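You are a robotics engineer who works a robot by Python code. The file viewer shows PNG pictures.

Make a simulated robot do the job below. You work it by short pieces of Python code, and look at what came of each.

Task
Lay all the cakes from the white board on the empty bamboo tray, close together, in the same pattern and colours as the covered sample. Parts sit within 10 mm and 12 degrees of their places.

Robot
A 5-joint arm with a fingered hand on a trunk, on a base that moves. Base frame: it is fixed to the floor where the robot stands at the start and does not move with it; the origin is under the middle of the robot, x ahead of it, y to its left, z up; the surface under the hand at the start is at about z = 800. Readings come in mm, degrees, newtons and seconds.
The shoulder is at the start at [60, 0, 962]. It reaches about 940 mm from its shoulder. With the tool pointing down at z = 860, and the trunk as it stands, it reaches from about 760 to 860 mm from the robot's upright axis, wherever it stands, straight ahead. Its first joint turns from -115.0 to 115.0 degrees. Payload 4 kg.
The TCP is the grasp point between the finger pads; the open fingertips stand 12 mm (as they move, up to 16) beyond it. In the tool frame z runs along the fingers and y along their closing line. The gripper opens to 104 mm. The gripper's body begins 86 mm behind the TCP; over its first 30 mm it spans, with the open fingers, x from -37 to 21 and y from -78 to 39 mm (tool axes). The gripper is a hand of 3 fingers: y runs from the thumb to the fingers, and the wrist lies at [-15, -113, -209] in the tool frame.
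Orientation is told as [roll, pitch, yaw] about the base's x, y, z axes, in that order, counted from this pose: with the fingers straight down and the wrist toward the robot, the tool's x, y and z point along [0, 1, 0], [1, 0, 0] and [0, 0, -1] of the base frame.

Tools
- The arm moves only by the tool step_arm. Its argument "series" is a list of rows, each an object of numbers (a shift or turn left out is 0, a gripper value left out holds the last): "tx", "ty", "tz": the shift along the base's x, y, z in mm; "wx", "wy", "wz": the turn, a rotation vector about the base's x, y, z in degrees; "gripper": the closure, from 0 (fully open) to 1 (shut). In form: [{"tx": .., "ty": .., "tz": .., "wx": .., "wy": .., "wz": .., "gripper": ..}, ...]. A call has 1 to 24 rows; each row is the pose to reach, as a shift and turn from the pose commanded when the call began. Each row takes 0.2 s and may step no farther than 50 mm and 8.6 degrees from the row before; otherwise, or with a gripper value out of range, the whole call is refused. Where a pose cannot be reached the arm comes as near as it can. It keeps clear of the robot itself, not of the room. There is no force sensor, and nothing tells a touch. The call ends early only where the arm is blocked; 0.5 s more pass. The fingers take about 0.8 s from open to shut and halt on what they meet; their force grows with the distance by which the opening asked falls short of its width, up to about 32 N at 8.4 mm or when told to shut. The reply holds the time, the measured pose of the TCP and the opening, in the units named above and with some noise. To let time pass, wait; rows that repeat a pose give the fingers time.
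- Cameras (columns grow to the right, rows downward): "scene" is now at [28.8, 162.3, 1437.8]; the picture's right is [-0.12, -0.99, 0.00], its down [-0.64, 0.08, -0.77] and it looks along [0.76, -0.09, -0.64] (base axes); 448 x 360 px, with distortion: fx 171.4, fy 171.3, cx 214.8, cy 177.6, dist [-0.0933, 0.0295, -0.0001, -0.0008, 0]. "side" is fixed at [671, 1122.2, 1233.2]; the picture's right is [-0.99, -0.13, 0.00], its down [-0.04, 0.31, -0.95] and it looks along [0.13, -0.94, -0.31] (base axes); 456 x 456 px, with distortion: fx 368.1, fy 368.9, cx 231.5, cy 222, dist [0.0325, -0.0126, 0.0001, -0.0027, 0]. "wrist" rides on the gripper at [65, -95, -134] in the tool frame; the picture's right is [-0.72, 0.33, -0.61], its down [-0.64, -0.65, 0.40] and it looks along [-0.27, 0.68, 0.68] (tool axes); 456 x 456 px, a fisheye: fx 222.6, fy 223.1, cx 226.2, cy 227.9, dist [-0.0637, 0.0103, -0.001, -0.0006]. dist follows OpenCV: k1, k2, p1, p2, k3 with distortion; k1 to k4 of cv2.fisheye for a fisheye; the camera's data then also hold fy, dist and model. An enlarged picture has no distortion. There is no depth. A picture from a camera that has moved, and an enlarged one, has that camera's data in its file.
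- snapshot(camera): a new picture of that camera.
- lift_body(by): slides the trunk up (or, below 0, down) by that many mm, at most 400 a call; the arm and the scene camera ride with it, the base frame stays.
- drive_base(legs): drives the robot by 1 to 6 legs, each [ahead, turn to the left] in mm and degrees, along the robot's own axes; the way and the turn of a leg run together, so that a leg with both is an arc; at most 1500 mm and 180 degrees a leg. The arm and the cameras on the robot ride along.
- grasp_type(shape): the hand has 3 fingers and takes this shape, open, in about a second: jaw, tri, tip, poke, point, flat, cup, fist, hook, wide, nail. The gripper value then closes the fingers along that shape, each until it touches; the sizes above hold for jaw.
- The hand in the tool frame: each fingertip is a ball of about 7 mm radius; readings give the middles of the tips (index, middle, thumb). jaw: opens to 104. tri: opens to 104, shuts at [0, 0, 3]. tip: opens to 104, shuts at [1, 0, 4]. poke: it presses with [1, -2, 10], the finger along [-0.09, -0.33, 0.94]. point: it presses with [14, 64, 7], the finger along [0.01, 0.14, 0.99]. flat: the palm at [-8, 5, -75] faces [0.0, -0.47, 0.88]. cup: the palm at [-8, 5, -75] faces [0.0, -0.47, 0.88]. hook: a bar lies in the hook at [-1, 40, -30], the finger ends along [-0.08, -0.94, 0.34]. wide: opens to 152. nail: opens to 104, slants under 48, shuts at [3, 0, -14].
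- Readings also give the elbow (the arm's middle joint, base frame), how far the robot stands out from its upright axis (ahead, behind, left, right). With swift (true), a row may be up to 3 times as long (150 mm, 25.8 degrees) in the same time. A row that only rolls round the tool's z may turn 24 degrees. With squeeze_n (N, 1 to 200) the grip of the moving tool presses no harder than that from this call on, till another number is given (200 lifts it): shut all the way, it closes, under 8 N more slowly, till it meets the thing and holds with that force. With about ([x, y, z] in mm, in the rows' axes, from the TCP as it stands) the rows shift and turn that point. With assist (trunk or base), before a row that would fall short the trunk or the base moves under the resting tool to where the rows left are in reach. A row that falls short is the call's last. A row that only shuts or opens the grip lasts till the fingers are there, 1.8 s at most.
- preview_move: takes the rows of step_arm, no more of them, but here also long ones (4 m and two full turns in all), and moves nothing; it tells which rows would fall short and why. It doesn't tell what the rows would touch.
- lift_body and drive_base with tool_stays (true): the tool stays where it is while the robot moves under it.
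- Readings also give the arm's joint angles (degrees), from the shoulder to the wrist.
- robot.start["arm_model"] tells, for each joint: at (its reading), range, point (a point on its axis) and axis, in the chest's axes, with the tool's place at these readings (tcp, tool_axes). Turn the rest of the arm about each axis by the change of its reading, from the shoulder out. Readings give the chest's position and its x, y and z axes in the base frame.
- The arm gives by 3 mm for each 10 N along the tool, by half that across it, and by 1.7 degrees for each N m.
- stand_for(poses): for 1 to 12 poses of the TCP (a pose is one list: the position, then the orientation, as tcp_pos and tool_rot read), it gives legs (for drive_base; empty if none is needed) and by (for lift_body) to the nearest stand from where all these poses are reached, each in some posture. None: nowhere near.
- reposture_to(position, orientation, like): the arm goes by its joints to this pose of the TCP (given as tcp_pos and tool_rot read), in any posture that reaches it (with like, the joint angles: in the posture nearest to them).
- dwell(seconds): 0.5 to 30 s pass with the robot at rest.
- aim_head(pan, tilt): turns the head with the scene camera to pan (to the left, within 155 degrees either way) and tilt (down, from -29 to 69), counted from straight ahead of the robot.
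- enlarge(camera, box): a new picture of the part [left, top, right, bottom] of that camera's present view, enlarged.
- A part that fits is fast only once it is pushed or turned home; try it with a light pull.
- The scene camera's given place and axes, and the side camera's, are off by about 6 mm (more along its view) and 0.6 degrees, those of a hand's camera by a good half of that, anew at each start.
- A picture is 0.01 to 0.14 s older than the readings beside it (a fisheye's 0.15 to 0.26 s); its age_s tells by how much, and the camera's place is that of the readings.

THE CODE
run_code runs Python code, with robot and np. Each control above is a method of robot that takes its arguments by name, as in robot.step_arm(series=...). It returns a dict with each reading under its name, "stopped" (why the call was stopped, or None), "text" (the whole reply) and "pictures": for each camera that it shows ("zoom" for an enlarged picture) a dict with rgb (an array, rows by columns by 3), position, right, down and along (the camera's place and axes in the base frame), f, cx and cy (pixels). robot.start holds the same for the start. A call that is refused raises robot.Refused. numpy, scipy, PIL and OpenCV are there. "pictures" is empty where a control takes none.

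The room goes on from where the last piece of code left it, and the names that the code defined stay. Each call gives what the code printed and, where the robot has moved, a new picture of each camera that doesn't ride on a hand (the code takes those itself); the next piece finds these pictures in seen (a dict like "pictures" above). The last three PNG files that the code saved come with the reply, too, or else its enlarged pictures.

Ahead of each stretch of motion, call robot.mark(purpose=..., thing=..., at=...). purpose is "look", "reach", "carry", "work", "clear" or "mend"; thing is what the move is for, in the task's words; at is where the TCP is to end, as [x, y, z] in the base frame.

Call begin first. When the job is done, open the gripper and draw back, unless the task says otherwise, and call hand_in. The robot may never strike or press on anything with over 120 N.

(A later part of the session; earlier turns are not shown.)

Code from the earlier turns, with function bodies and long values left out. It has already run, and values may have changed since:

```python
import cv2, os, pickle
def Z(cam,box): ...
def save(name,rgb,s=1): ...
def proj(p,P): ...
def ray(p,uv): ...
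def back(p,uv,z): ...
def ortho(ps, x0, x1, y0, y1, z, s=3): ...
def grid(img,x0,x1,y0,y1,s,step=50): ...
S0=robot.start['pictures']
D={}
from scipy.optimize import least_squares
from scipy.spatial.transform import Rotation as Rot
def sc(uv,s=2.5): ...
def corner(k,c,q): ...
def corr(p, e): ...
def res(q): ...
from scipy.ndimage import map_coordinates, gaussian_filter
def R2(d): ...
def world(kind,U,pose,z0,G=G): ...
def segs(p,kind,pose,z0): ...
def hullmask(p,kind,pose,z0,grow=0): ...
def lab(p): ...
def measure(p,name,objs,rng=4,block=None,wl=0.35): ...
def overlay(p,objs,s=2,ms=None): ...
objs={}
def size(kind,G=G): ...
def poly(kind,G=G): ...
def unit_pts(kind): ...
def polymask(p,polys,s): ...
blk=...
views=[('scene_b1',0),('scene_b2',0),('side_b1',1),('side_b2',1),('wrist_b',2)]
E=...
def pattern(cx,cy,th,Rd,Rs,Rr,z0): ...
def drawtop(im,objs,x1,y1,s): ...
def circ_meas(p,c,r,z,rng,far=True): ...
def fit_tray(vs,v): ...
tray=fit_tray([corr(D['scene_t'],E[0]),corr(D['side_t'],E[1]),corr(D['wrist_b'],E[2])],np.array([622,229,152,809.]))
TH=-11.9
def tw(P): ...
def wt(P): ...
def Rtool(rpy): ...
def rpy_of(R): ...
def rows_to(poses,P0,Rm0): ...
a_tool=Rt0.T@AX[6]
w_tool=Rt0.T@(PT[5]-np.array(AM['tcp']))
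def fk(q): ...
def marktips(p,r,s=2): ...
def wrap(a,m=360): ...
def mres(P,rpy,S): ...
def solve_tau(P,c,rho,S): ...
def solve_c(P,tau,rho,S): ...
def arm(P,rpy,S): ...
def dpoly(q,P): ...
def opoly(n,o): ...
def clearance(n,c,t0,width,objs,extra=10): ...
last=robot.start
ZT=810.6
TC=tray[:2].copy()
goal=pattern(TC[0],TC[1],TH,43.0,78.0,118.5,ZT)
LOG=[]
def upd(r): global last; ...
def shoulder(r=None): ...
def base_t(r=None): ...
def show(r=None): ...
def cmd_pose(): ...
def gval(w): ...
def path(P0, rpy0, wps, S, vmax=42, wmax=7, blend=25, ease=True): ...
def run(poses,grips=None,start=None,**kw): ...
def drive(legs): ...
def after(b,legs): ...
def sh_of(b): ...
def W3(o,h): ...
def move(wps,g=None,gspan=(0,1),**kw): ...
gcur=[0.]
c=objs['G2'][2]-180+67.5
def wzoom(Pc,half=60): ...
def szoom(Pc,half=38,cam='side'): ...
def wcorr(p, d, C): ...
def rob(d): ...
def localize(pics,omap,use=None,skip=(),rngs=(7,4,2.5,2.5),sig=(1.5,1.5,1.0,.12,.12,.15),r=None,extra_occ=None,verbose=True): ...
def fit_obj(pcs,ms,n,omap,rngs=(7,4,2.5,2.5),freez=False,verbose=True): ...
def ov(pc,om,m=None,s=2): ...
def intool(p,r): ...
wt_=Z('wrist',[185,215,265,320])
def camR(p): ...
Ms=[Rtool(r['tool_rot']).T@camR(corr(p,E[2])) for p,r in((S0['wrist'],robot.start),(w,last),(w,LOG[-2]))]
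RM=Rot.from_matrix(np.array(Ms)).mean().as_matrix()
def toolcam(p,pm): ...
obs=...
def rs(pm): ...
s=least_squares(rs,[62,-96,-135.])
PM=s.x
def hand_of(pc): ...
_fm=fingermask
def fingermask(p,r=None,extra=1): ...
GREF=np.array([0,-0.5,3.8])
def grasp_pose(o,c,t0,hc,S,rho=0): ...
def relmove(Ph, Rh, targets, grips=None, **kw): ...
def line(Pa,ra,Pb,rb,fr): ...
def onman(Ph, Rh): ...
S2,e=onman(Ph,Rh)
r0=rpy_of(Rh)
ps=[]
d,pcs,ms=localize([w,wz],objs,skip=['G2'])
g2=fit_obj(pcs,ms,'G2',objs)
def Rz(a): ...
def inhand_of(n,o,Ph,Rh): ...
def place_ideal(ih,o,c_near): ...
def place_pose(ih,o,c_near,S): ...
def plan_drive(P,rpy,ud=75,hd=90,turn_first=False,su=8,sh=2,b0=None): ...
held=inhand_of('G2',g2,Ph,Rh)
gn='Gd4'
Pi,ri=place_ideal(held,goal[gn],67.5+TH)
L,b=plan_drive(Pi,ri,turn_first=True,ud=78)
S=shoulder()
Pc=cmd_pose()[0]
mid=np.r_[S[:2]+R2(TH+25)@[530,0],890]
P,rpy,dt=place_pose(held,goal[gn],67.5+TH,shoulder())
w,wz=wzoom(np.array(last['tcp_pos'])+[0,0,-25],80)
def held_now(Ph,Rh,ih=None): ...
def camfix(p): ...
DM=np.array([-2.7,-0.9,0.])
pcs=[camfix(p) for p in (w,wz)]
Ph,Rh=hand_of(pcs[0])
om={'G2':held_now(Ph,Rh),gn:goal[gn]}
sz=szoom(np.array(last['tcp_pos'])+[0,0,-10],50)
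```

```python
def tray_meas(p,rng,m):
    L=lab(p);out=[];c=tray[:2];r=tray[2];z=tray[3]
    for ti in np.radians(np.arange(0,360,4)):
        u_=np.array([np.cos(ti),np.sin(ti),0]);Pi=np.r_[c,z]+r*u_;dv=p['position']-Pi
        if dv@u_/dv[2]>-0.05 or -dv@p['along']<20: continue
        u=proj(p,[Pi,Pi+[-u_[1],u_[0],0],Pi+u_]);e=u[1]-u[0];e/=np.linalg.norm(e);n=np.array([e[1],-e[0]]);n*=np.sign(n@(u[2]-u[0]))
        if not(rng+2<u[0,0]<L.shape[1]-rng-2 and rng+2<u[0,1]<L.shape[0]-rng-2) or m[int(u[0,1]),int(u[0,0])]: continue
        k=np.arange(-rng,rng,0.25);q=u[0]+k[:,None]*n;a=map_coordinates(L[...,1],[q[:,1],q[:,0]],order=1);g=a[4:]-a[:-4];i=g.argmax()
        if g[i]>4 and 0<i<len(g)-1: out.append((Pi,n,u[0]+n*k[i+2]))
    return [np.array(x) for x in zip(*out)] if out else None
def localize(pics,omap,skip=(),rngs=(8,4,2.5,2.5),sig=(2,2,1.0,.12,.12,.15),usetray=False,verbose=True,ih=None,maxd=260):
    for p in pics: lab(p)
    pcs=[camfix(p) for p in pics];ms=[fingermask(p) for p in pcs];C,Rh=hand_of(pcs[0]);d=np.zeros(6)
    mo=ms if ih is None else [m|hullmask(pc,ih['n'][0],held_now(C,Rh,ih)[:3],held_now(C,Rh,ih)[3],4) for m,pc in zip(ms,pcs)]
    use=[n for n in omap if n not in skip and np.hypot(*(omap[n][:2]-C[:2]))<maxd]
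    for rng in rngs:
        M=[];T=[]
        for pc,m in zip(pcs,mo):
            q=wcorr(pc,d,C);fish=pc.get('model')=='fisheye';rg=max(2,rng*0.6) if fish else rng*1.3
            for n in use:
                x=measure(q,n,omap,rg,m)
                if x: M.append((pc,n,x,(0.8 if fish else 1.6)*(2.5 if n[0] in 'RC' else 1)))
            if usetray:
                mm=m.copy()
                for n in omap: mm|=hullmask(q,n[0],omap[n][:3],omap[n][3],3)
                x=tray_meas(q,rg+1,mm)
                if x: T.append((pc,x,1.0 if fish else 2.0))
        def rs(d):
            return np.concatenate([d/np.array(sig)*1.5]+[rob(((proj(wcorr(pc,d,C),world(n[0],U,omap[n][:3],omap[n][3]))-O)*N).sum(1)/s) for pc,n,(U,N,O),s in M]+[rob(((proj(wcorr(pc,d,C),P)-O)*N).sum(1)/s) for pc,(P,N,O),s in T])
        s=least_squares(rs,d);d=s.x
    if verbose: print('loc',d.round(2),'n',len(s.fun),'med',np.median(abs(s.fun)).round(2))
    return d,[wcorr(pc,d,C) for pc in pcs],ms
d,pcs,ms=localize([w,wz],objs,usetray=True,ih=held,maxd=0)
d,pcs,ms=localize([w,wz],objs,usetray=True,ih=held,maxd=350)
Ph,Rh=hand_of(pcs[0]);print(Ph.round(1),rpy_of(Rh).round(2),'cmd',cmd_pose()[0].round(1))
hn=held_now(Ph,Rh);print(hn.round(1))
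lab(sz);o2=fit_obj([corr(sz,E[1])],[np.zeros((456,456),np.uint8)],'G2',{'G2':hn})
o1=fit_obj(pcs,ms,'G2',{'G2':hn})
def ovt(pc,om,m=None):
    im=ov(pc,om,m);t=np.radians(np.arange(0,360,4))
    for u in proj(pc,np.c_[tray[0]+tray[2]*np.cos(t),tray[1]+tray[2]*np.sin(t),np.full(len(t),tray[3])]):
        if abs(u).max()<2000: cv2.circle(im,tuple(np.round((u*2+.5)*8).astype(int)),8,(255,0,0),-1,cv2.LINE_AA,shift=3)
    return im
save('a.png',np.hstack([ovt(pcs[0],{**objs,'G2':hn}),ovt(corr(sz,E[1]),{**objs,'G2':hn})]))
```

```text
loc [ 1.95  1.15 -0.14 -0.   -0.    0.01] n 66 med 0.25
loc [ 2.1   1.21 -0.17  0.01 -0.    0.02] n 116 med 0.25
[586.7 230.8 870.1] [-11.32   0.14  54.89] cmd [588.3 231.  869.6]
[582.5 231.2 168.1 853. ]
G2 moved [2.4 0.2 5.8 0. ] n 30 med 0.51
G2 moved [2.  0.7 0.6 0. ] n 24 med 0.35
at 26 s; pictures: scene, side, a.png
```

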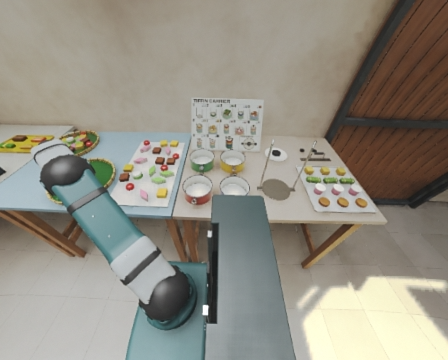

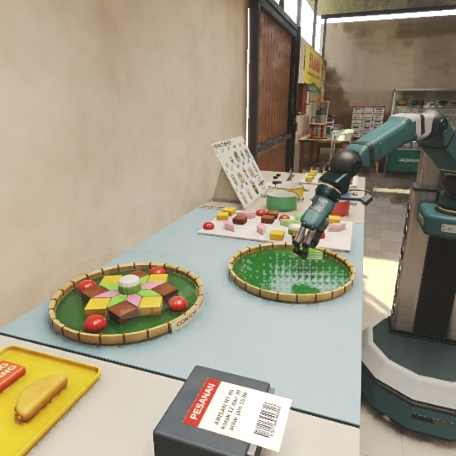

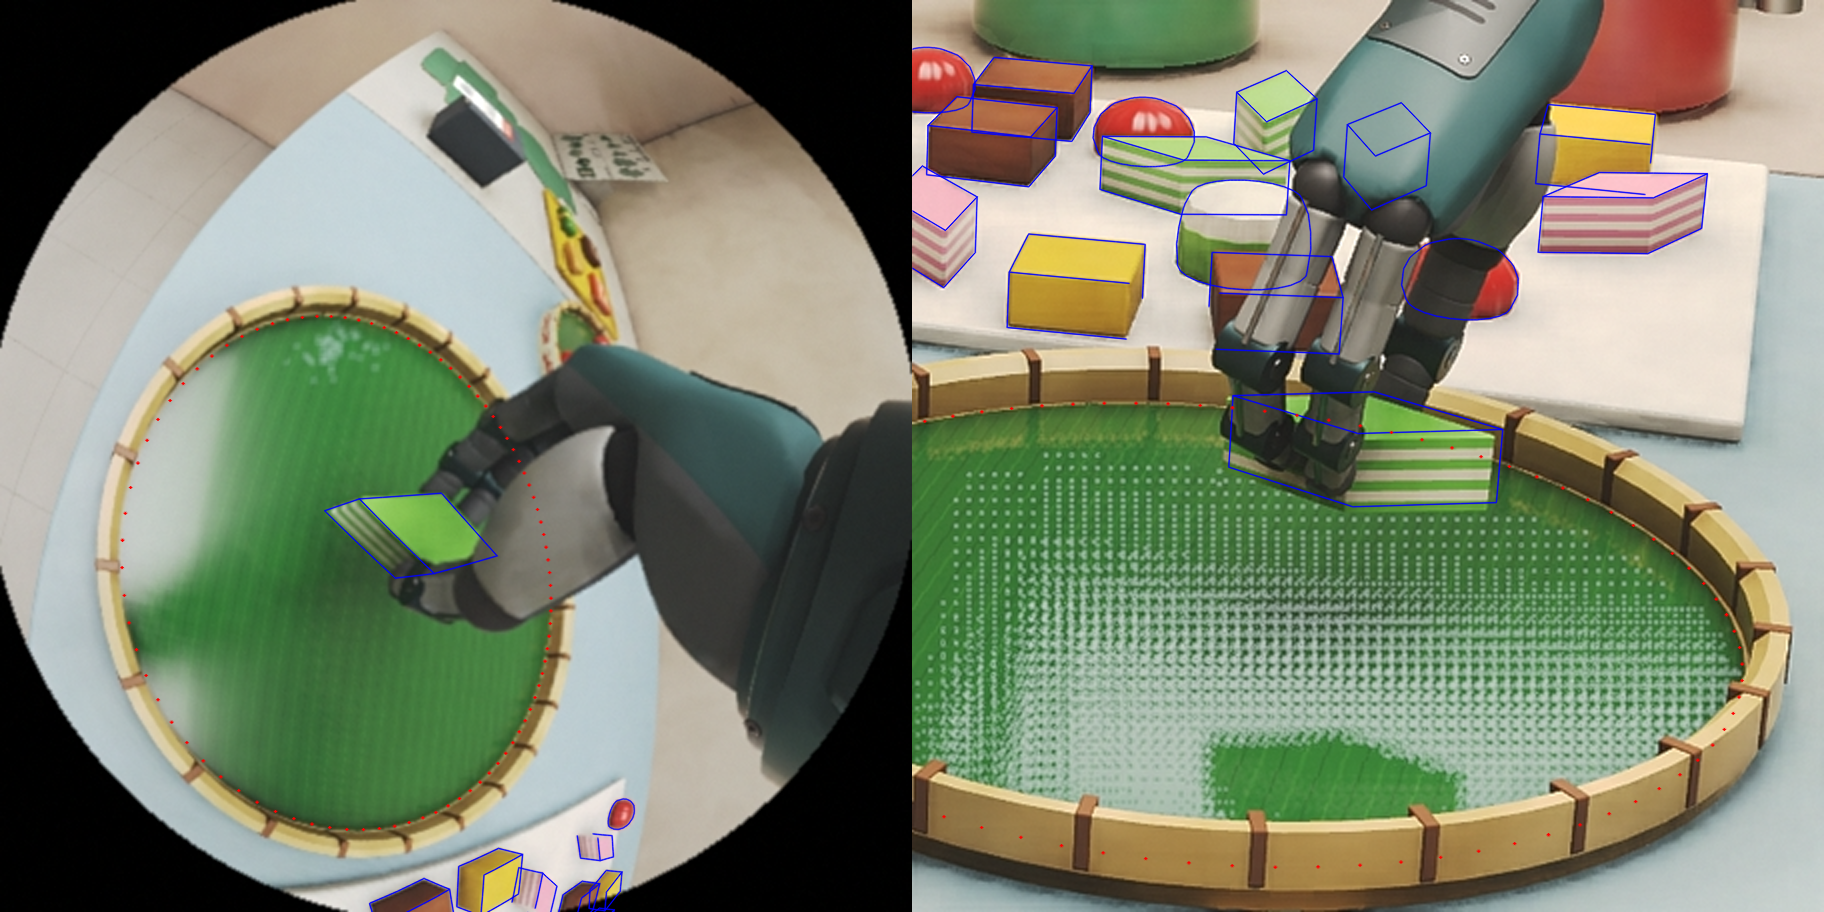

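```python
_segs=segs
def segs(p,kind,pose,z0):
    out=_segs(p,kind,pose,z0)
    if kind in 'PG' and STRIPES[0]:
        o2=[]
        for A,B,t in out:
            if t==0: o2+=[(A-[0,0,1/7],B-[0,0,1/7],3),(A-[0,0,6/7],B-[0,0,6/7],3)]
            elif t==1 and A[2]==0: pass
            else: o2.append((A,B,t))
        return o2
    return out
STRIPES=[False]
def thumbmask(p):
    P,R=hand_of(p);T=np.array(last['fingertips']).copy();T[0]=T[1]=[0,300,-300]
    m=np.zeros(p['rgb'].shape[:2],np.uint8);th=T[2]
    ch_=[(th,9),(th+[0,-8,-15],11),((th+[-2,-14,-48])*[1,.75,1]+[0,-7,0],12),([-8,-26,-80],19),([-10,-40,-120],30)]
    for (a,ra),(b,rb) in zip(ch_,ch_[1:]):
        for t in np.linspace(0,1,7):
            C=P+R@(np.array(a)*(1-t)+np.array(b)*t);rad=ra*(1-t)+rb*t
            d=C-p['position'];d/=np.linalg.norm(d);e1=np.cross(d,p['down']);e1/=np.linalg.norm(e1);e2=np.cross(d,e1);an=np.arange(12)*np.pi/6
            Q=C+rad*(np.cos(an)[:,None]*e1+np.sin(an)[:,None]*e2)
            if ((Q-p['position'])@p['along']).min()>5: cv2.fillConvexPoly(m,np.clip(np.round(proj(p,Q)),-3000,3000).astype(np.int32),1)
    return m
def fit_obj(pcs,ms,n,omap,rngs=(7,4,2.5,2,2),zsig=.01,verbose=True):
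    om=dict(omap);o=om[n].copy();o0=o.copy()
    for it,rng in enumerate(rngs):
        om[n]=o;M=[];STRIPES[0]=it>=3
        for pc,m in zip(pcs,ms):
            fish=pc.get('model')=='fisheye'
            if fish and it>=3 and len(pcs)>1: continue
            x=measure(pc,n,om,max(2,rng*0.6) if fish else rng*1.3,m)
            if x: M.append((pc,x,0.8 if fish else 1.6))
        STRIPES[0]=False
        if not M: print(n,'not seen');return o0
        def rs(v): return np.concatenate([(v-o0)/[8,8,8 if n[0] not in 'RC' else .01,zsig]]+[rob(((proj(pc,world(n[0],U,v[:3],v[3]))-O)*N).sum(1)/s) for pc,(U,N,O),s in M])
        s=least_squares(rs,o);o=s.x
    if verbose: print(n,'moved',(o-o0).round(1),'n',len(s.fun)-4,'med',np.median(abs(s.fun[4:])).round(2))
    return o
def refit_held(pcs,zsig=1.5):
    global held
    Ph,Rh=hand_of(pcs[0]);hn=held_now(Ph,Rh);n=held['n']
    o=fit_obj(pcs,[thumbmask(p) for p in pcs],n,{n:hn},zsig=zsig)
    held=dict(held,p=Rh.T@(W3(o,held['h']/2)-Ph),R=Rh.T@Rz(o[2]-hn[2])@Rh@held['R'])
    return o
o=refit_held(pcs)
save('a.png',np.hstack([ov(pcs[1],{'G2':o},thumbmask(pcs[1])),ov(corr(sz,E[1]),{'G2':o})]))
```

```text
G2 moved [ 3.5  0.2 -1.1 -0.9] n 26 med 0.29
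at 26 s; pictures: a.png
```

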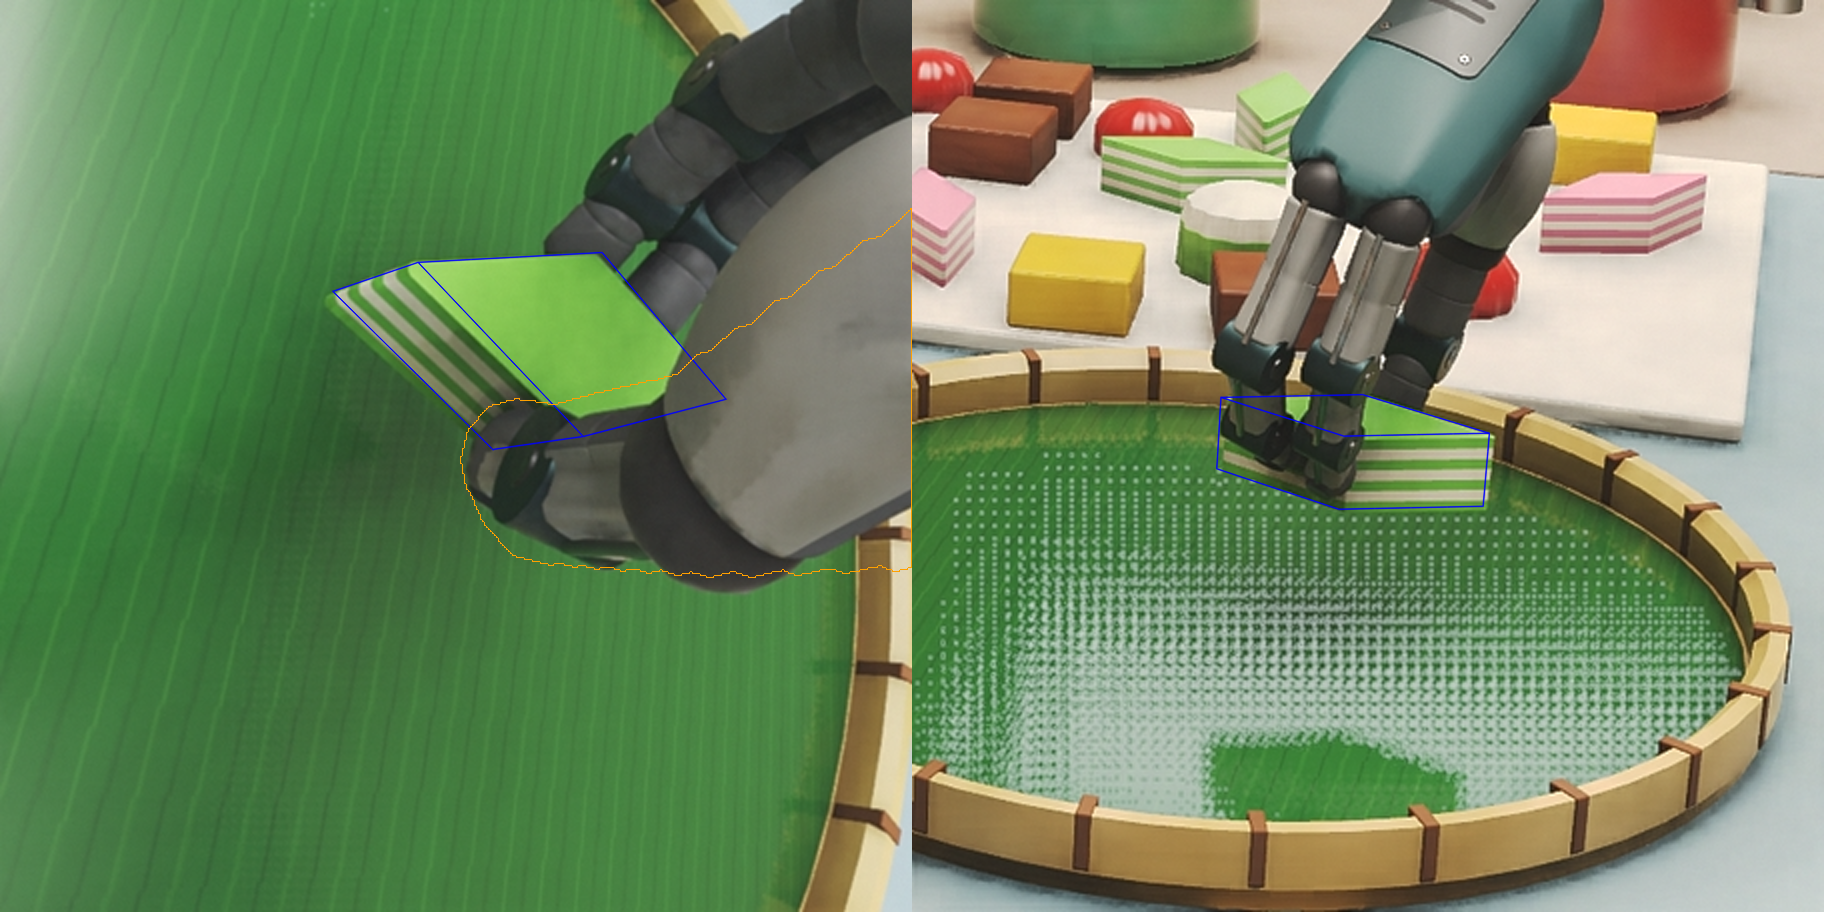

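```python
def segs2(p,kind,pose,z0):
    out=[]
    for A,B,t in _segs(p,kind,pose,z0):
        if kind in 'PG':
            if t==0: out+=[(A-[0,0,1/7],B-[0,0,1/7],'up'),(A-[0,0,6/7],B-[0,0,6/7],'dn')]
            elif t==1 and A[2]==1: out.append((A,B,'top'))
        elif kind in 'YB':
            if t==0: out.append((A,B,'crease'))
            elif t==1: out.append((A,B,'top' if A[2]==1 else 'any'))
        else: out.append((A,B,'red' if kind=='R' else 'any'))
    return out
segs=_segs
HUE={'P':np.array([1,-0.15]),'G':np.array([-0.7,0.7])}
def measure(p,name,objs,rng=4,block=None,wl=0.5):
    kind=name[0];pose,z0=objs[name][:3],objs[name][3];L=lab(p);H,Wd=L.shape[:2]
    c=np.r_[pose[:2],z0+10];dist=np.linalg.norm(c-p['position'])
    if (c-p['position'])@p['along']<=0: return None
    uvc=proj(p,c)[0]
    if not(-40<uvc[0]<Wd+40 and -40<uvc[1]<H+40): return None
    occ=np.zeros((H,Wd),np.uint8) if block is None else block.copy();occ_top=occ.copy()
    for n,o in objs.items():
        if n!=name and (np.linalg.norm(np.r_[o[:2],o[3]+10]-p['position'])<dist or o[3]>z0+10) and np.hypot(*(o[:2]-pose[:2]))<150:
            hm=hullmask(p,n[0],o[:3],o[3],2);occ|=hm
            if o[3]+size(n[0])[1]>z0+size(kind)[1]+3 or kind in 'RC': occ_top|=hm
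    ctop=None
    if kind in 'YBPG':
        U=unit_pts(kind)[4:];U=np.vstack([U*[f,f,1] for f in(0.2,0.4,0.6)]);uv=np.round(proj(p,world(kind,U,pose,z0))).astype(int)
        uv=[u for u in uv if 0<=u[0]<Wd and 0<=u[1]<H and not occ_top[u[1],u[0]]]
        if len(uv)<2: return None
        ctop=np.median([L[u[1],u[0]] for u in uv],0)
    Us=[];Ns=[];Os=[]
    SG=segs2(p,kind,pose,z0)
    if kind in 'PG':  # near top edges whose side face is hidden by a neighbour count as plain top edges
        SG+=[(A,B,'hid') for A,B,t in _segs(p,kind,pose,z0) if t==0]
    for A,B,t in SG:
        for s in([0.5] if kind in 'RC' else np.linspace(0.15,0.85,7)):
            U=A+(B-A)*s;uv=proj(p,world(kind,[U,U+(B-A)*0.01,U+[0,0,0.05],U*[0.9,0.9,1],U-[0,0,0.2]],pose,z0));e=uv[1]-uv[0]
            if np.linalg.norm(e)<1e-6: continue
            e/=np.linalg.norm(e);n=np.array([e[1],-e[0]]);u=uv[0];rg=rng
            if t in('up','dn'):
                sp=abs((uv[2]-u)@n)*20/7
                if sp<1.6: continue
                n*=np.sign((uv[2]-u)@n)*(1 if t=='up' else -1);rg=min(rng,max(sp*1.0,1.5))
            elif t in('top','crease','hid'): n*=np.sign((u-uv[3])@n)
            elif n@(u-uvc)<0: n=-n
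            if not(rng+2<u[0]<Wd-rng-3 and rng+2<u[1]<H-rng-3) or (occ_top if t in('top','crease','hid') else occ)[int(u[1]),int(u[0])]: continue
            if t=='hid':
                v=np.clip(uv[4].astype(int),0,[Wd-1,H-1])
                if not occ[v[1],v[0]] or occ_top[v[1],v[0]]: continue
                continue
            k=np.arange(-rg-1,rg+1.01,0.25);pr=0
            for o in(-1,0,1):
                q=u+o*e+k[:,None]*n;pr=pr+np.stack([map_coordinates(L[...,ch],[q[:,1],q[:,0]],order=1) for ch in range(3)],1)/3
            if t in('up','dn'): f=(pr[:,1:]-128)@HUE[kind];g=f[4:]-f[:-4]
            elif t=='top': f=np.linalg.norm((pr-ctop)*[wl,1,1],axis=1);g=f[4:]-f[:-4];g=g*(np.minimum.accumulate(f[:-4])<14)*np.where(np.maximum.accumulate(f[:-4]*(k[:-4]>k[f.argmin()]))>0.85*f.max(),0.3,1)
            elif t=='red': g=pr[:-4,1]-pr[4:,1]
            else: g=np.linalg.norm((pr[4:]-pr[:-4])*[1 if t=='crease' else wl,1,1],axis=1)
            kk=k[2:-2];gw=g*np.exp(-0.5*(kk/(rg*0.9))**2);i=gw.argmax()
            while 0<i<len(g)-1 and max(g[i-1],g[i+1])>g[i]: i+=1 if g[i+1]>g[i-1] else -1
            if g[i]<2.0 or i<2 or i>len(g)-3: continue
            w_=g[i-2:i+3]-g[i-2:i+3].min()+1e-6
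            Us.append(U);Ns.append(n);Os.append(u+n*(kk[i-2:i+3]@w_/w_.sum()))
    if len(Us)<3: return None
    return np.array(Us),np.array(Ns),np.array(Os)
def fit_obj(pcs,ms,n,omap,rngs=(7,5,3,2,2),zsig=.01,verbose=True):
    om=dict(omap);o=om[n].copy();o0=o.copy()
    for it,rng in enumerate(rngs):
        om[n]=o;M=[]
        for pc,m in zip(pcs,ms):
            fish=pc.get('model')=='fisheye'
            x=measure(pc,n,om,max(2,rng*0.6) if fish else rng*1.3,m)
            if x: M.append((pc,x,0.8 if fish else 1.2))
        if not M: print(n,'not seen');return o0
        def rs(v): return np.concatenate([(v-o0)/[8,8,8 if n[0] not in 'RC' else .01,zsig]]+[rob(((proj(pc,world(n[0],U,v[:3],v[3]))-O)*N).sum(1)/s) for pc,(U,N,O),s in M])
        s=least_squares(rs,o);o=s.x
    if verbose: print(n,'moved',(o-o0).round(1),'n',len(s.fun)-4,'med',np.median(abs(s.fun[4:])).round(2))
    return o
# check the sizes with the new edge model on the board cakes, in the stored views
for n in('G1','G3','P2','P4','P1','Y3','B4','B2'):
    fit_obj([corr(D[k],E[c_]) for k,c_ in views if lab(D[k]) is not None],[blk.get(k) for k,c_ in views],n,objs,rngs=(3,2,2),zsig=2)
held=inhand_of('G2',g2,np.array([478.2,-1.4,828.7]),Rtool([-11.73,0.08,-31.46]))
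o=refit_held(pcs)
save('a.png',np.hstack([ov(pcs[1],{'G2':o},thumbmask(pcs[1])),ov(corr(sz,E[1]),{'G2':o})]))
```

```text
G1 moved [ 0.7 -0.4  0.2 -0.2] n 91 med 0.14
G3 moved [ 0.1 -0.1 -0.1 -0.1] n 133 med 0.16
P2 moved [ 0.1  0.1 -0.2 -0.1] n 124 med 0.17
P4 moved [-0.  -0.5 -0.3 -0.3] n 94 med 0.17
P1 moved [-0.   0.3  0.2 -0. ] n 69 med 0.16
Y3 moved [-0.1  0.1 -0.   0.1] n 119 med 0.18
B4 moved [-0.2  0.2  0.1  0.5] n 138 med 0.17
B2 moved [-0.2  0.2 -0.2  0.3] n 147 med 0.19
G2 moved [-0.8 -0.2  0.6  1.3] n 48 med 0.39
at 26 s; pictures: a.png
```

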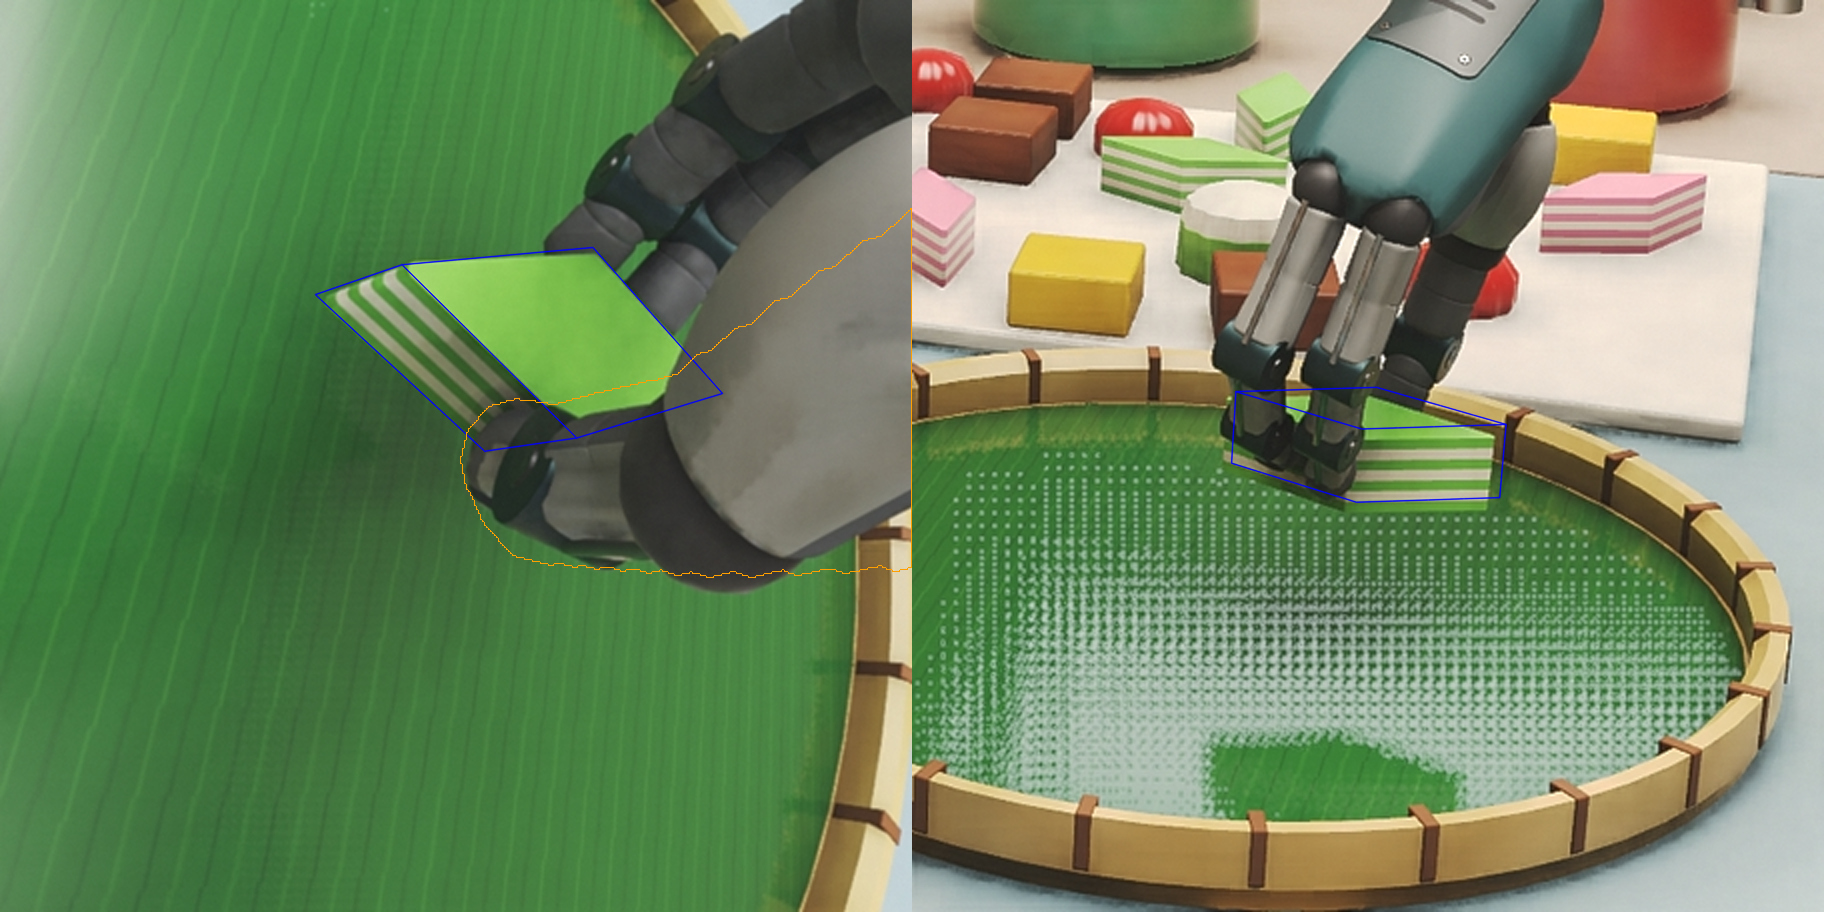

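```python
def sidecam(Pc,Ph,Rh,half=45):
    sz=szoom(Pc,half);lab(sz);pc=corr(sz,E[1])
    return pc,_fm(pc,dict(tcp_pos=Ph,tool_rot=rpy_of(Rh),fingertips=last['fingertips']),0.5)
def refit_held(pcs,zsig=1.5,side=True):
    global held,spc,sm
    Ph,Rh=hand_of(pcs[0]);hn=held_now(Ph,Rh);n=held['n'];P_=list(pcs);M_=[thumbmask(p) for p in pcs]
    if side: spc,sm=sidecam(W3(hn,10),Ph,Rh);P_.append(spc);M_.append(sm)
    o=fit_obj(P_,M_,n,{n:hn},zsig=zsig)
    held=dict(held,p=Rh.T@(W3(o,held['h']/2)-Ph),R=Rh.T@Rz(o[2]-hn[2])@Rh@held['R'])
    return o
o=refit_held(pcs)
im1=np.hstack([ov(pcs[1],{'G2':o},thumbmask(pcs[1])),ov(spc,{'G2':o},sm)])
Ph,Rh=hand_of(pcs[0]);S2,e=onman(Ph,Rh);P,rpy,dt=place_pose(held,goal[gn],67.5+TH,S2);print('off',round(e,1),'dt',round(dt,1),P.round(1),rpy.round(1))
def descend(Ph,Rh,P,rpy,prof=((0.7,0.2),(1,0.5),(1,0.78),(1,0.94),(1,1))):
    r0=rpy_of(Rh);dr=wrap(np.array(rpy)-r0)
    return [(Ph+(P-Ph)*[f,f,fz],Rtool(r0+dr*f)) for f,fz in prof]
ps=descend(Ph,Rh,P-[0,0,0.3],rpy)
relmove(Ph,Rh,ps+[ps[-1]],[None]*5+[gval(38)]);gcur[0]=gval(38);show()
w,wz=wzoom(np.array(last['tcp_pos']),70)
d,pcs,ms=localize([w,wz],{**objs,gn:goal[gn]},skip=[gn],usetray=True,maxd=350);Ph,Rh=hand_of(pcs[0]);print('hand-plan',(Ph-P).round(1))
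spc,sm=sidecam(W3(goal[gn],10),Ph,Rh)
placed={}
placed[gn]=fit_obj(pcs+[spc],[thumbmask(p) for p in pcs]+[sm],gn,{gn:goal[gn]})
save('a.png',im1);save('b.png',np.hstack([ov(pcs[1],placed),ov(spc,placed,sm)]))
```

```text
G2 moved [-0.4 -0.2 -0.2  0.5] n 47 med 0.42
off 0.7 dt 0.6 [589.7 231.9 825.8] [-11.2   0.1  54.6]
t 27.8 tcp [590.8, 232.1, 826.4] [-11.3, 0.2, 54.8] w 37.0 tips [[6.5, 26.1, 4.3], [-11.0, 24.7, 3.8], [0.0, -26.9, 2.9]] q [38.1, 50.6, 0.0, 64.2, 0.0, 26.9, -18.4] base_t [  77.7 -297.    90.2] chest z 961.1
loc [ 1.87  3.88  0.66 -0.   -0.03  0.02] n 62 med 0.25
hand-plan [ 1.2  4.3 -0.2]
Gd4 moved [ 2.5 -0.6 -1.8  0. ] n 10 med 0.14
at 28 s; pictures: scene, side, a.png, b.png
```

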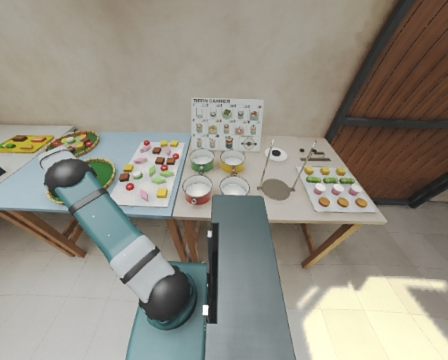

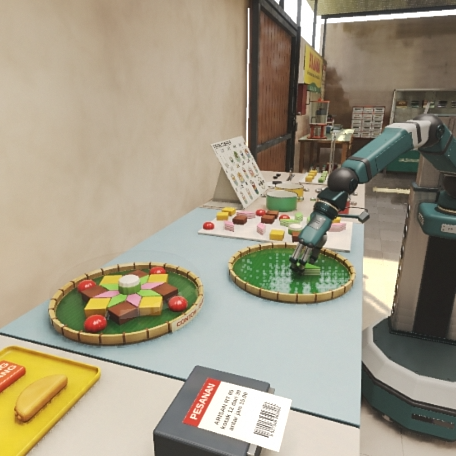

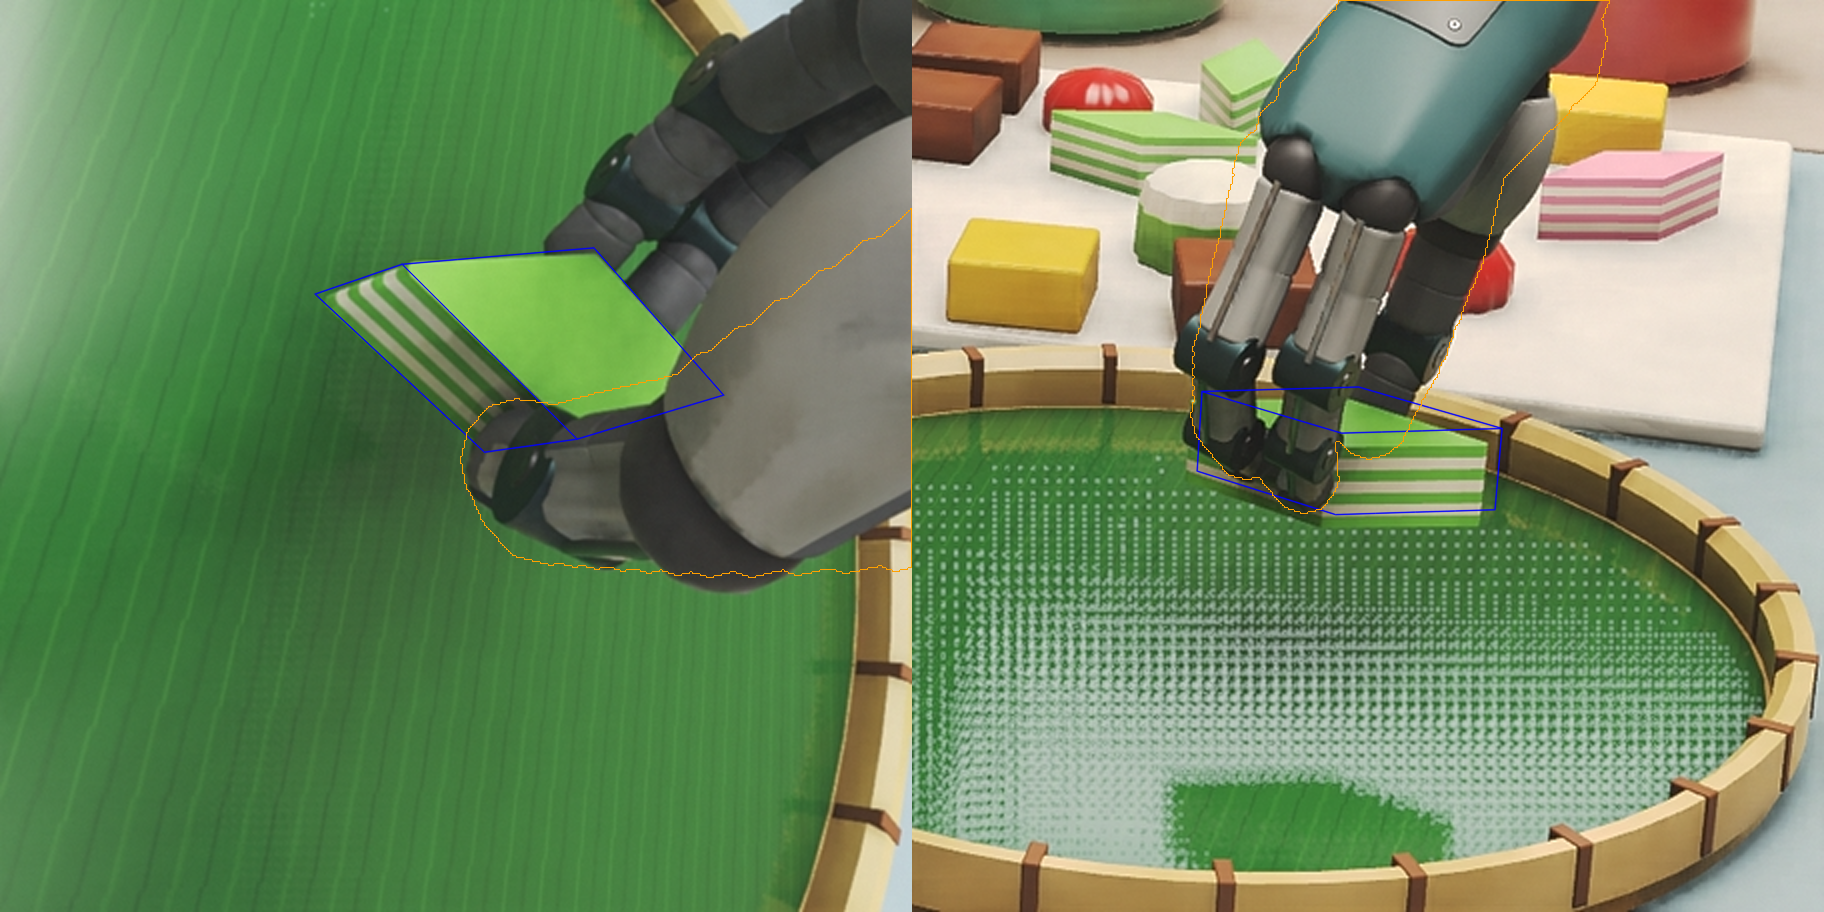

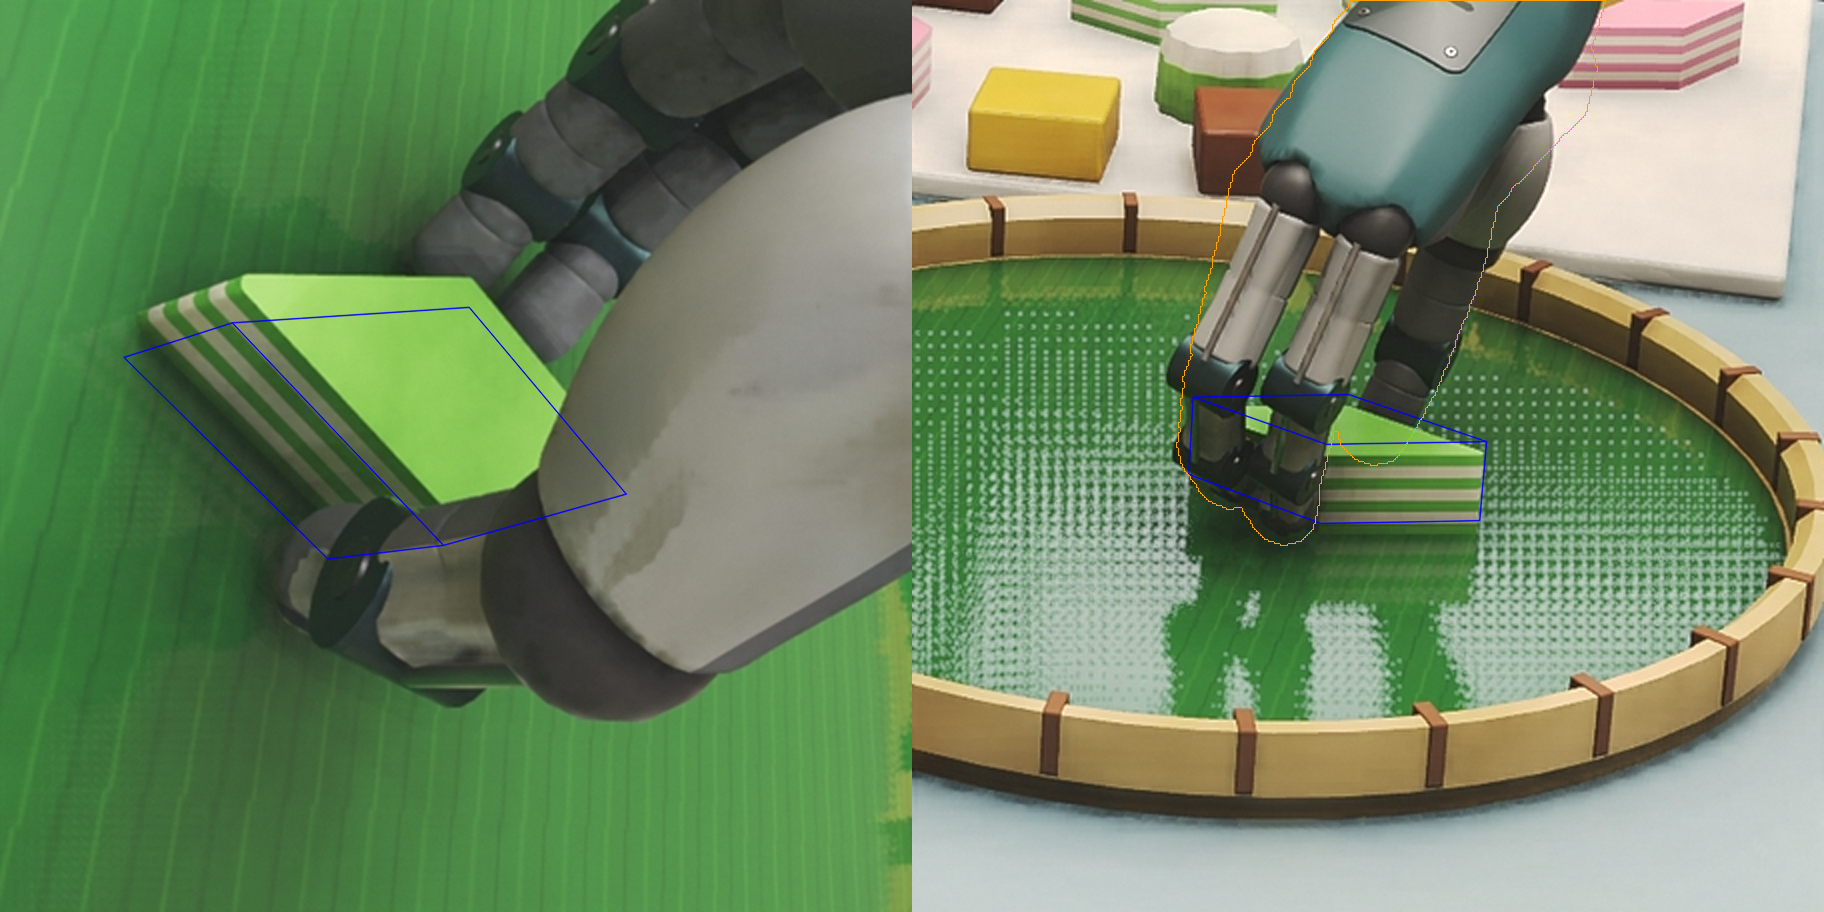

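```python
print(tray)
st=Z('side',[222,215,362,325]);sc_=szoom(np.r_[TC,ZT],40,'scene')
_=fit_tray([corr(st,E[1])],tray.copy()) 
for nm,pp in(('old',D['side_t']),('new',st)):
    pc=corr(pp,E[1]);lab(pc);x_=tray_meas(pc,6,np.zeros((456,456),np.uint8))
    s=least_squares(lambda v:((proj(pc,x_[0]+[v[0],v[1],0])-x_[2])*x_[1]).sum(1),[0,0],loss='cauchy');print(nm,s.x.round(2))
d,pcs,ms=localize([w,wz],objs,usetray=True,maxd=0)
d,pcs,ms=localize([w,wz],objs,usetray=False,maxd=350)
d,pcs,ms=localize([w,wz],objs,usetray=True,maxd=350)
print('cam',hand_of(camfix(w))[0].round(1),'loc',hand_of(pcs[0])[0].round(1),'cmd',cmd_pose()[0].round(1),last['tcp_pos'])
o=goal[gn].copy();o[1]+=7;o[0]+=2
o=fit_obj(pcs+[spc],[thumbmask(p) for p in pcs]+[sm],gn,{gn:o});print(o-goal[gn])
save('a.png',np.hstack([ovt(pcs[0],{**objs,gn:o}),ov(pcs[1],{gn:o})]));save('b.png',ovt(spc,{**objs,gn:o}))
```

```text
[626.40004796 223.10295104 151.9650794  810.34392858]
[ 663.46  984.55   23.56 1167.69] 0.22684957983019965 [42]
old [ 0.12 -0.17]
new [ 0.19 -0.04]
loc [ 1.87  3.88  0.66 -0.   -0.03  0.02] n 62 med 0.25
loc [0. 0. 0. 0. 0. 0.] n 6 med 0.0
loc [ 1.87  3.88  0.66 -0.   -0.03  0.02] n 62 med 0.25
cam [589.  232.3 824.9] loc [590.9 236.2 825.6] cmd [591.3 232.1 825.3] [590.8, 232.1, 826.4]
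Gd4 moved [ 0.  -2.  -2.1 -0. ] n 57 med 0.77
[ 2.00442791e+00  4.95357378e+00 -2.06262357e+00 -1.29398440e-03]
at 28 s; pictures: scene, side, a.png, b.png
```

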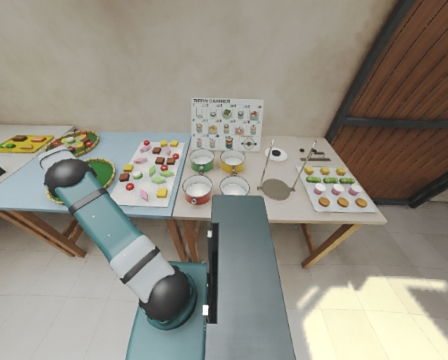

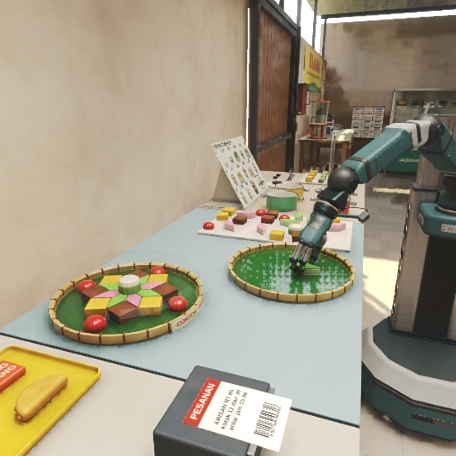

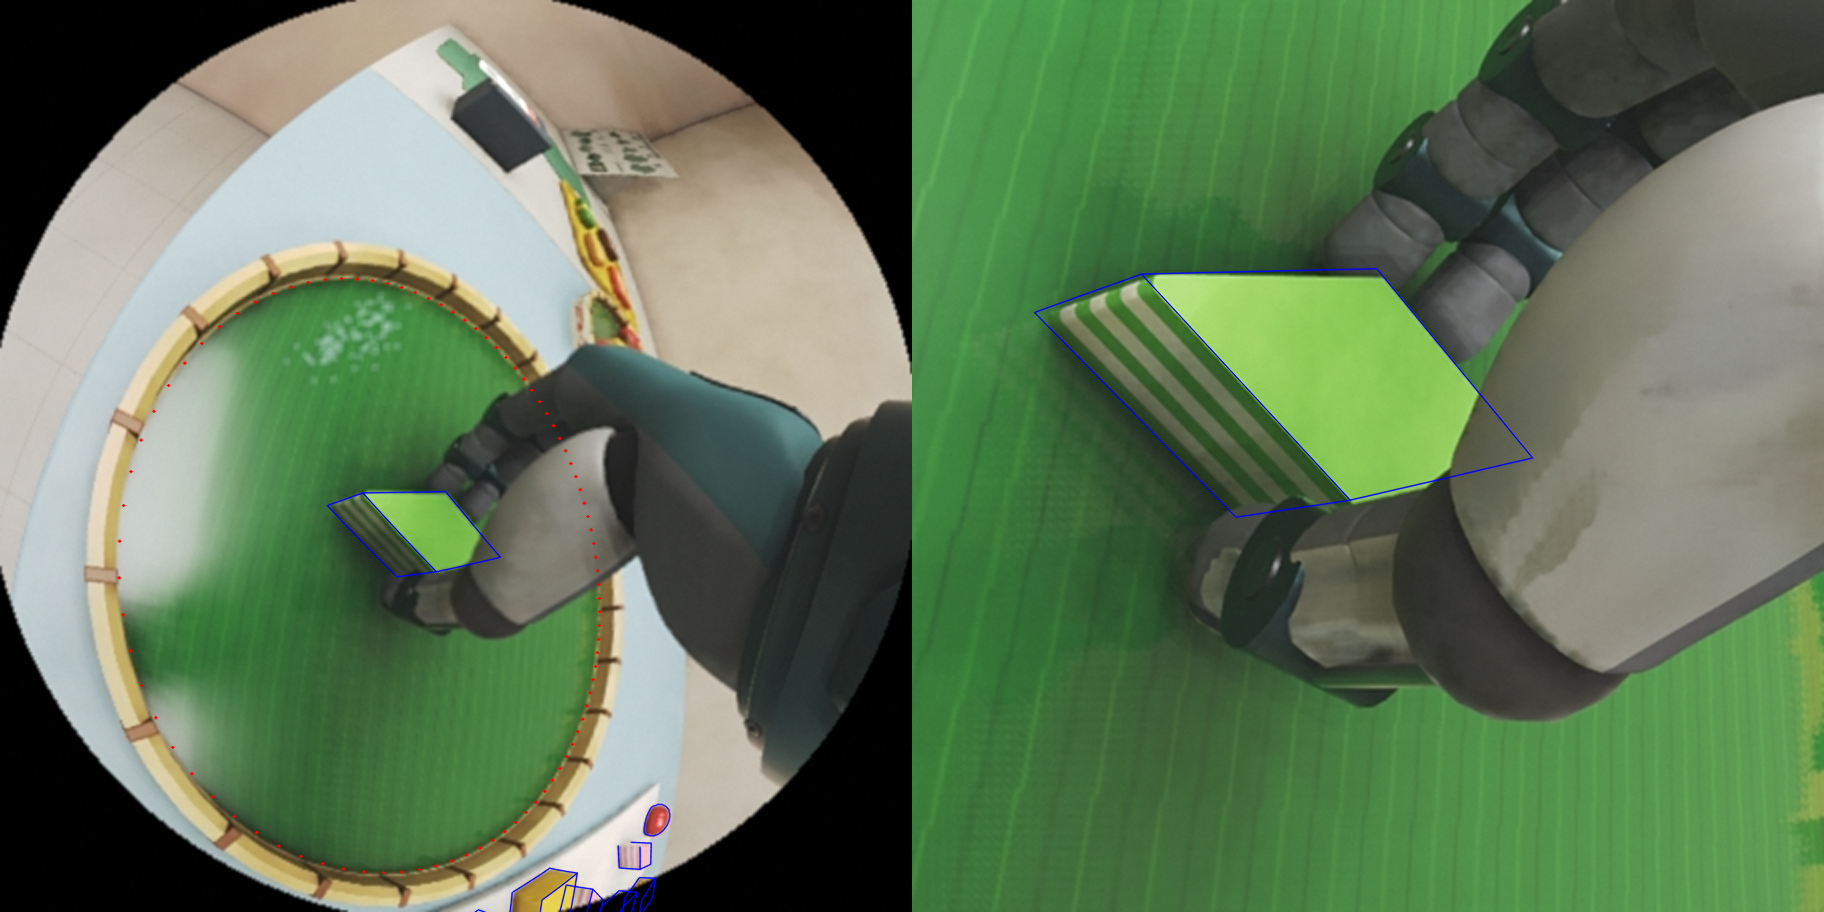

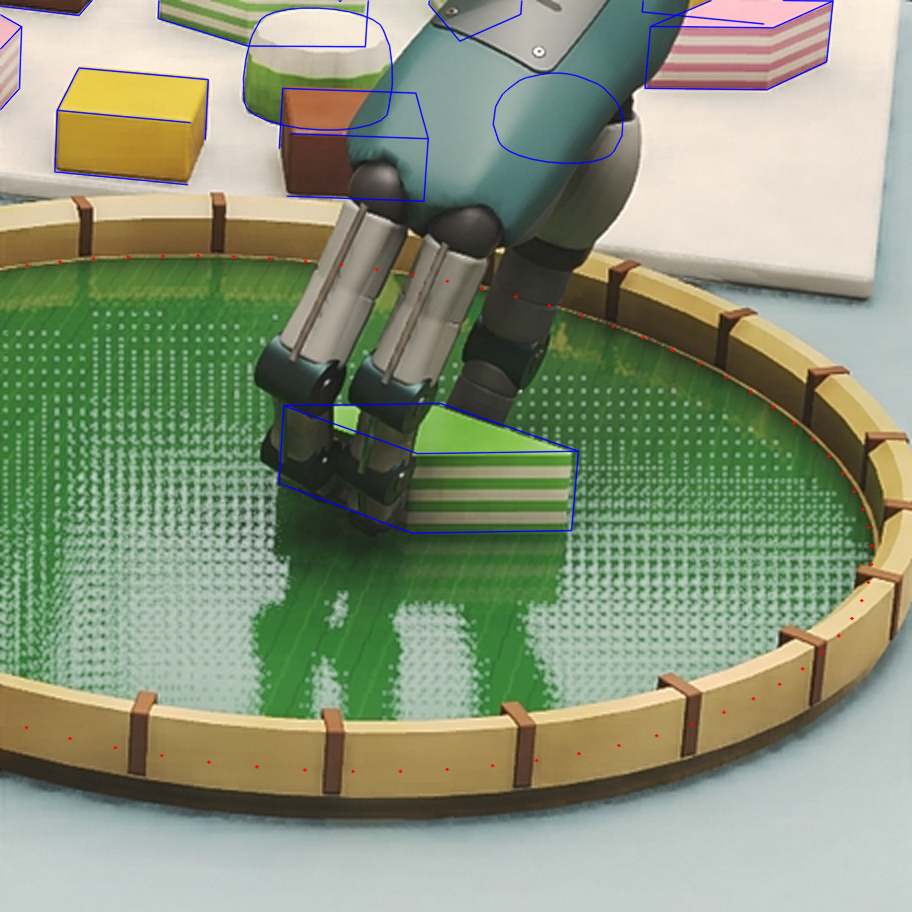

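```python
def dbg(pc,n,om,m,rng=3):
    im=ov(pc,{n:om[n]});x=measure(pc,n,om,rng,m)
    if x:
        for U,N,O in zip(*x):
            a=proj(pc,world(n[0],U,om[n][:3],om[n][3]))[0]
            cv2.circle(im,tuple(np.round((O*2+.5)*8).astype(int)),12,(255,0,0),-1,cv2.LINE_AA,shift=3);cv2.circle(im,tuple(np.round((a*2+.5)*8).astype(int)),8,(255,255,0),-1,cv2.LINE_AA,shift=3)
    return im
tm=[thumbmask(p) for p in pcs]
for dx in(0,1.5,3):
    a=fit_obj(pcs,tm,gn,{gn:o+[dx,0,0,0]});b_=fit_obj(pcs,tm,gn,{gn:o+[dx,0,0,0]},zsig=3);c_=fit_obj([spc],[sm],gn,{gn:o+[dx,0,0,0]});print((a-goal[gn]).round(1),(b_-goal[gn]).round(1),(c_-goal[gn]).round(1))
save('a.png',np.hstack([dbg(pcs[1],gn,{gn:a},tm[1],4),dbg(spc,gn,{gn:a},sm,4)]))
```

```text
Gd4 moved [ 0.5 -0.4 -0.1  0. ] n 42 med 0.37
Gd4 moved [-0.1 -0.8 -0.5  0.8] n 41 med 0.39
Gd4 moved [-0.4  1.2 -1.4  0. ] n 17 med 0.2
[ 2.5  4.5 -2.2 -0. ] [ 1.9  4.2 -2.6  0.8] [ 1.6  6.2 -3.5 -0. ]
Gd4 moved [-1.  -0.4 -0.1  0. ] n 42 med 0.37
Gd4 moved [-1.6 -0.8 -0.5  0.8] n 41 med 0.38
Gd4 not seen
[ 2.5  4.5 -2.2 -0. ] [ 1.9  4.2 -2.6  0.8] [ 3.5  5.  -2.1 -0. ]
Gd4 moved [-1.2 -0.8 -2.5 -0. ] n 32 med 0.55
Gd4 moved [ 2.6  0.9 -1.5 -3.9] n 37 med 0.38
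Gd4 not seen
[ 3.8  4.2 -4.5 -0. ] [ 7.6  5.8 -3.5 -3.9] [ 5.   5.  -2.1 -0. ]
at 28 s; pictures: a.png
```

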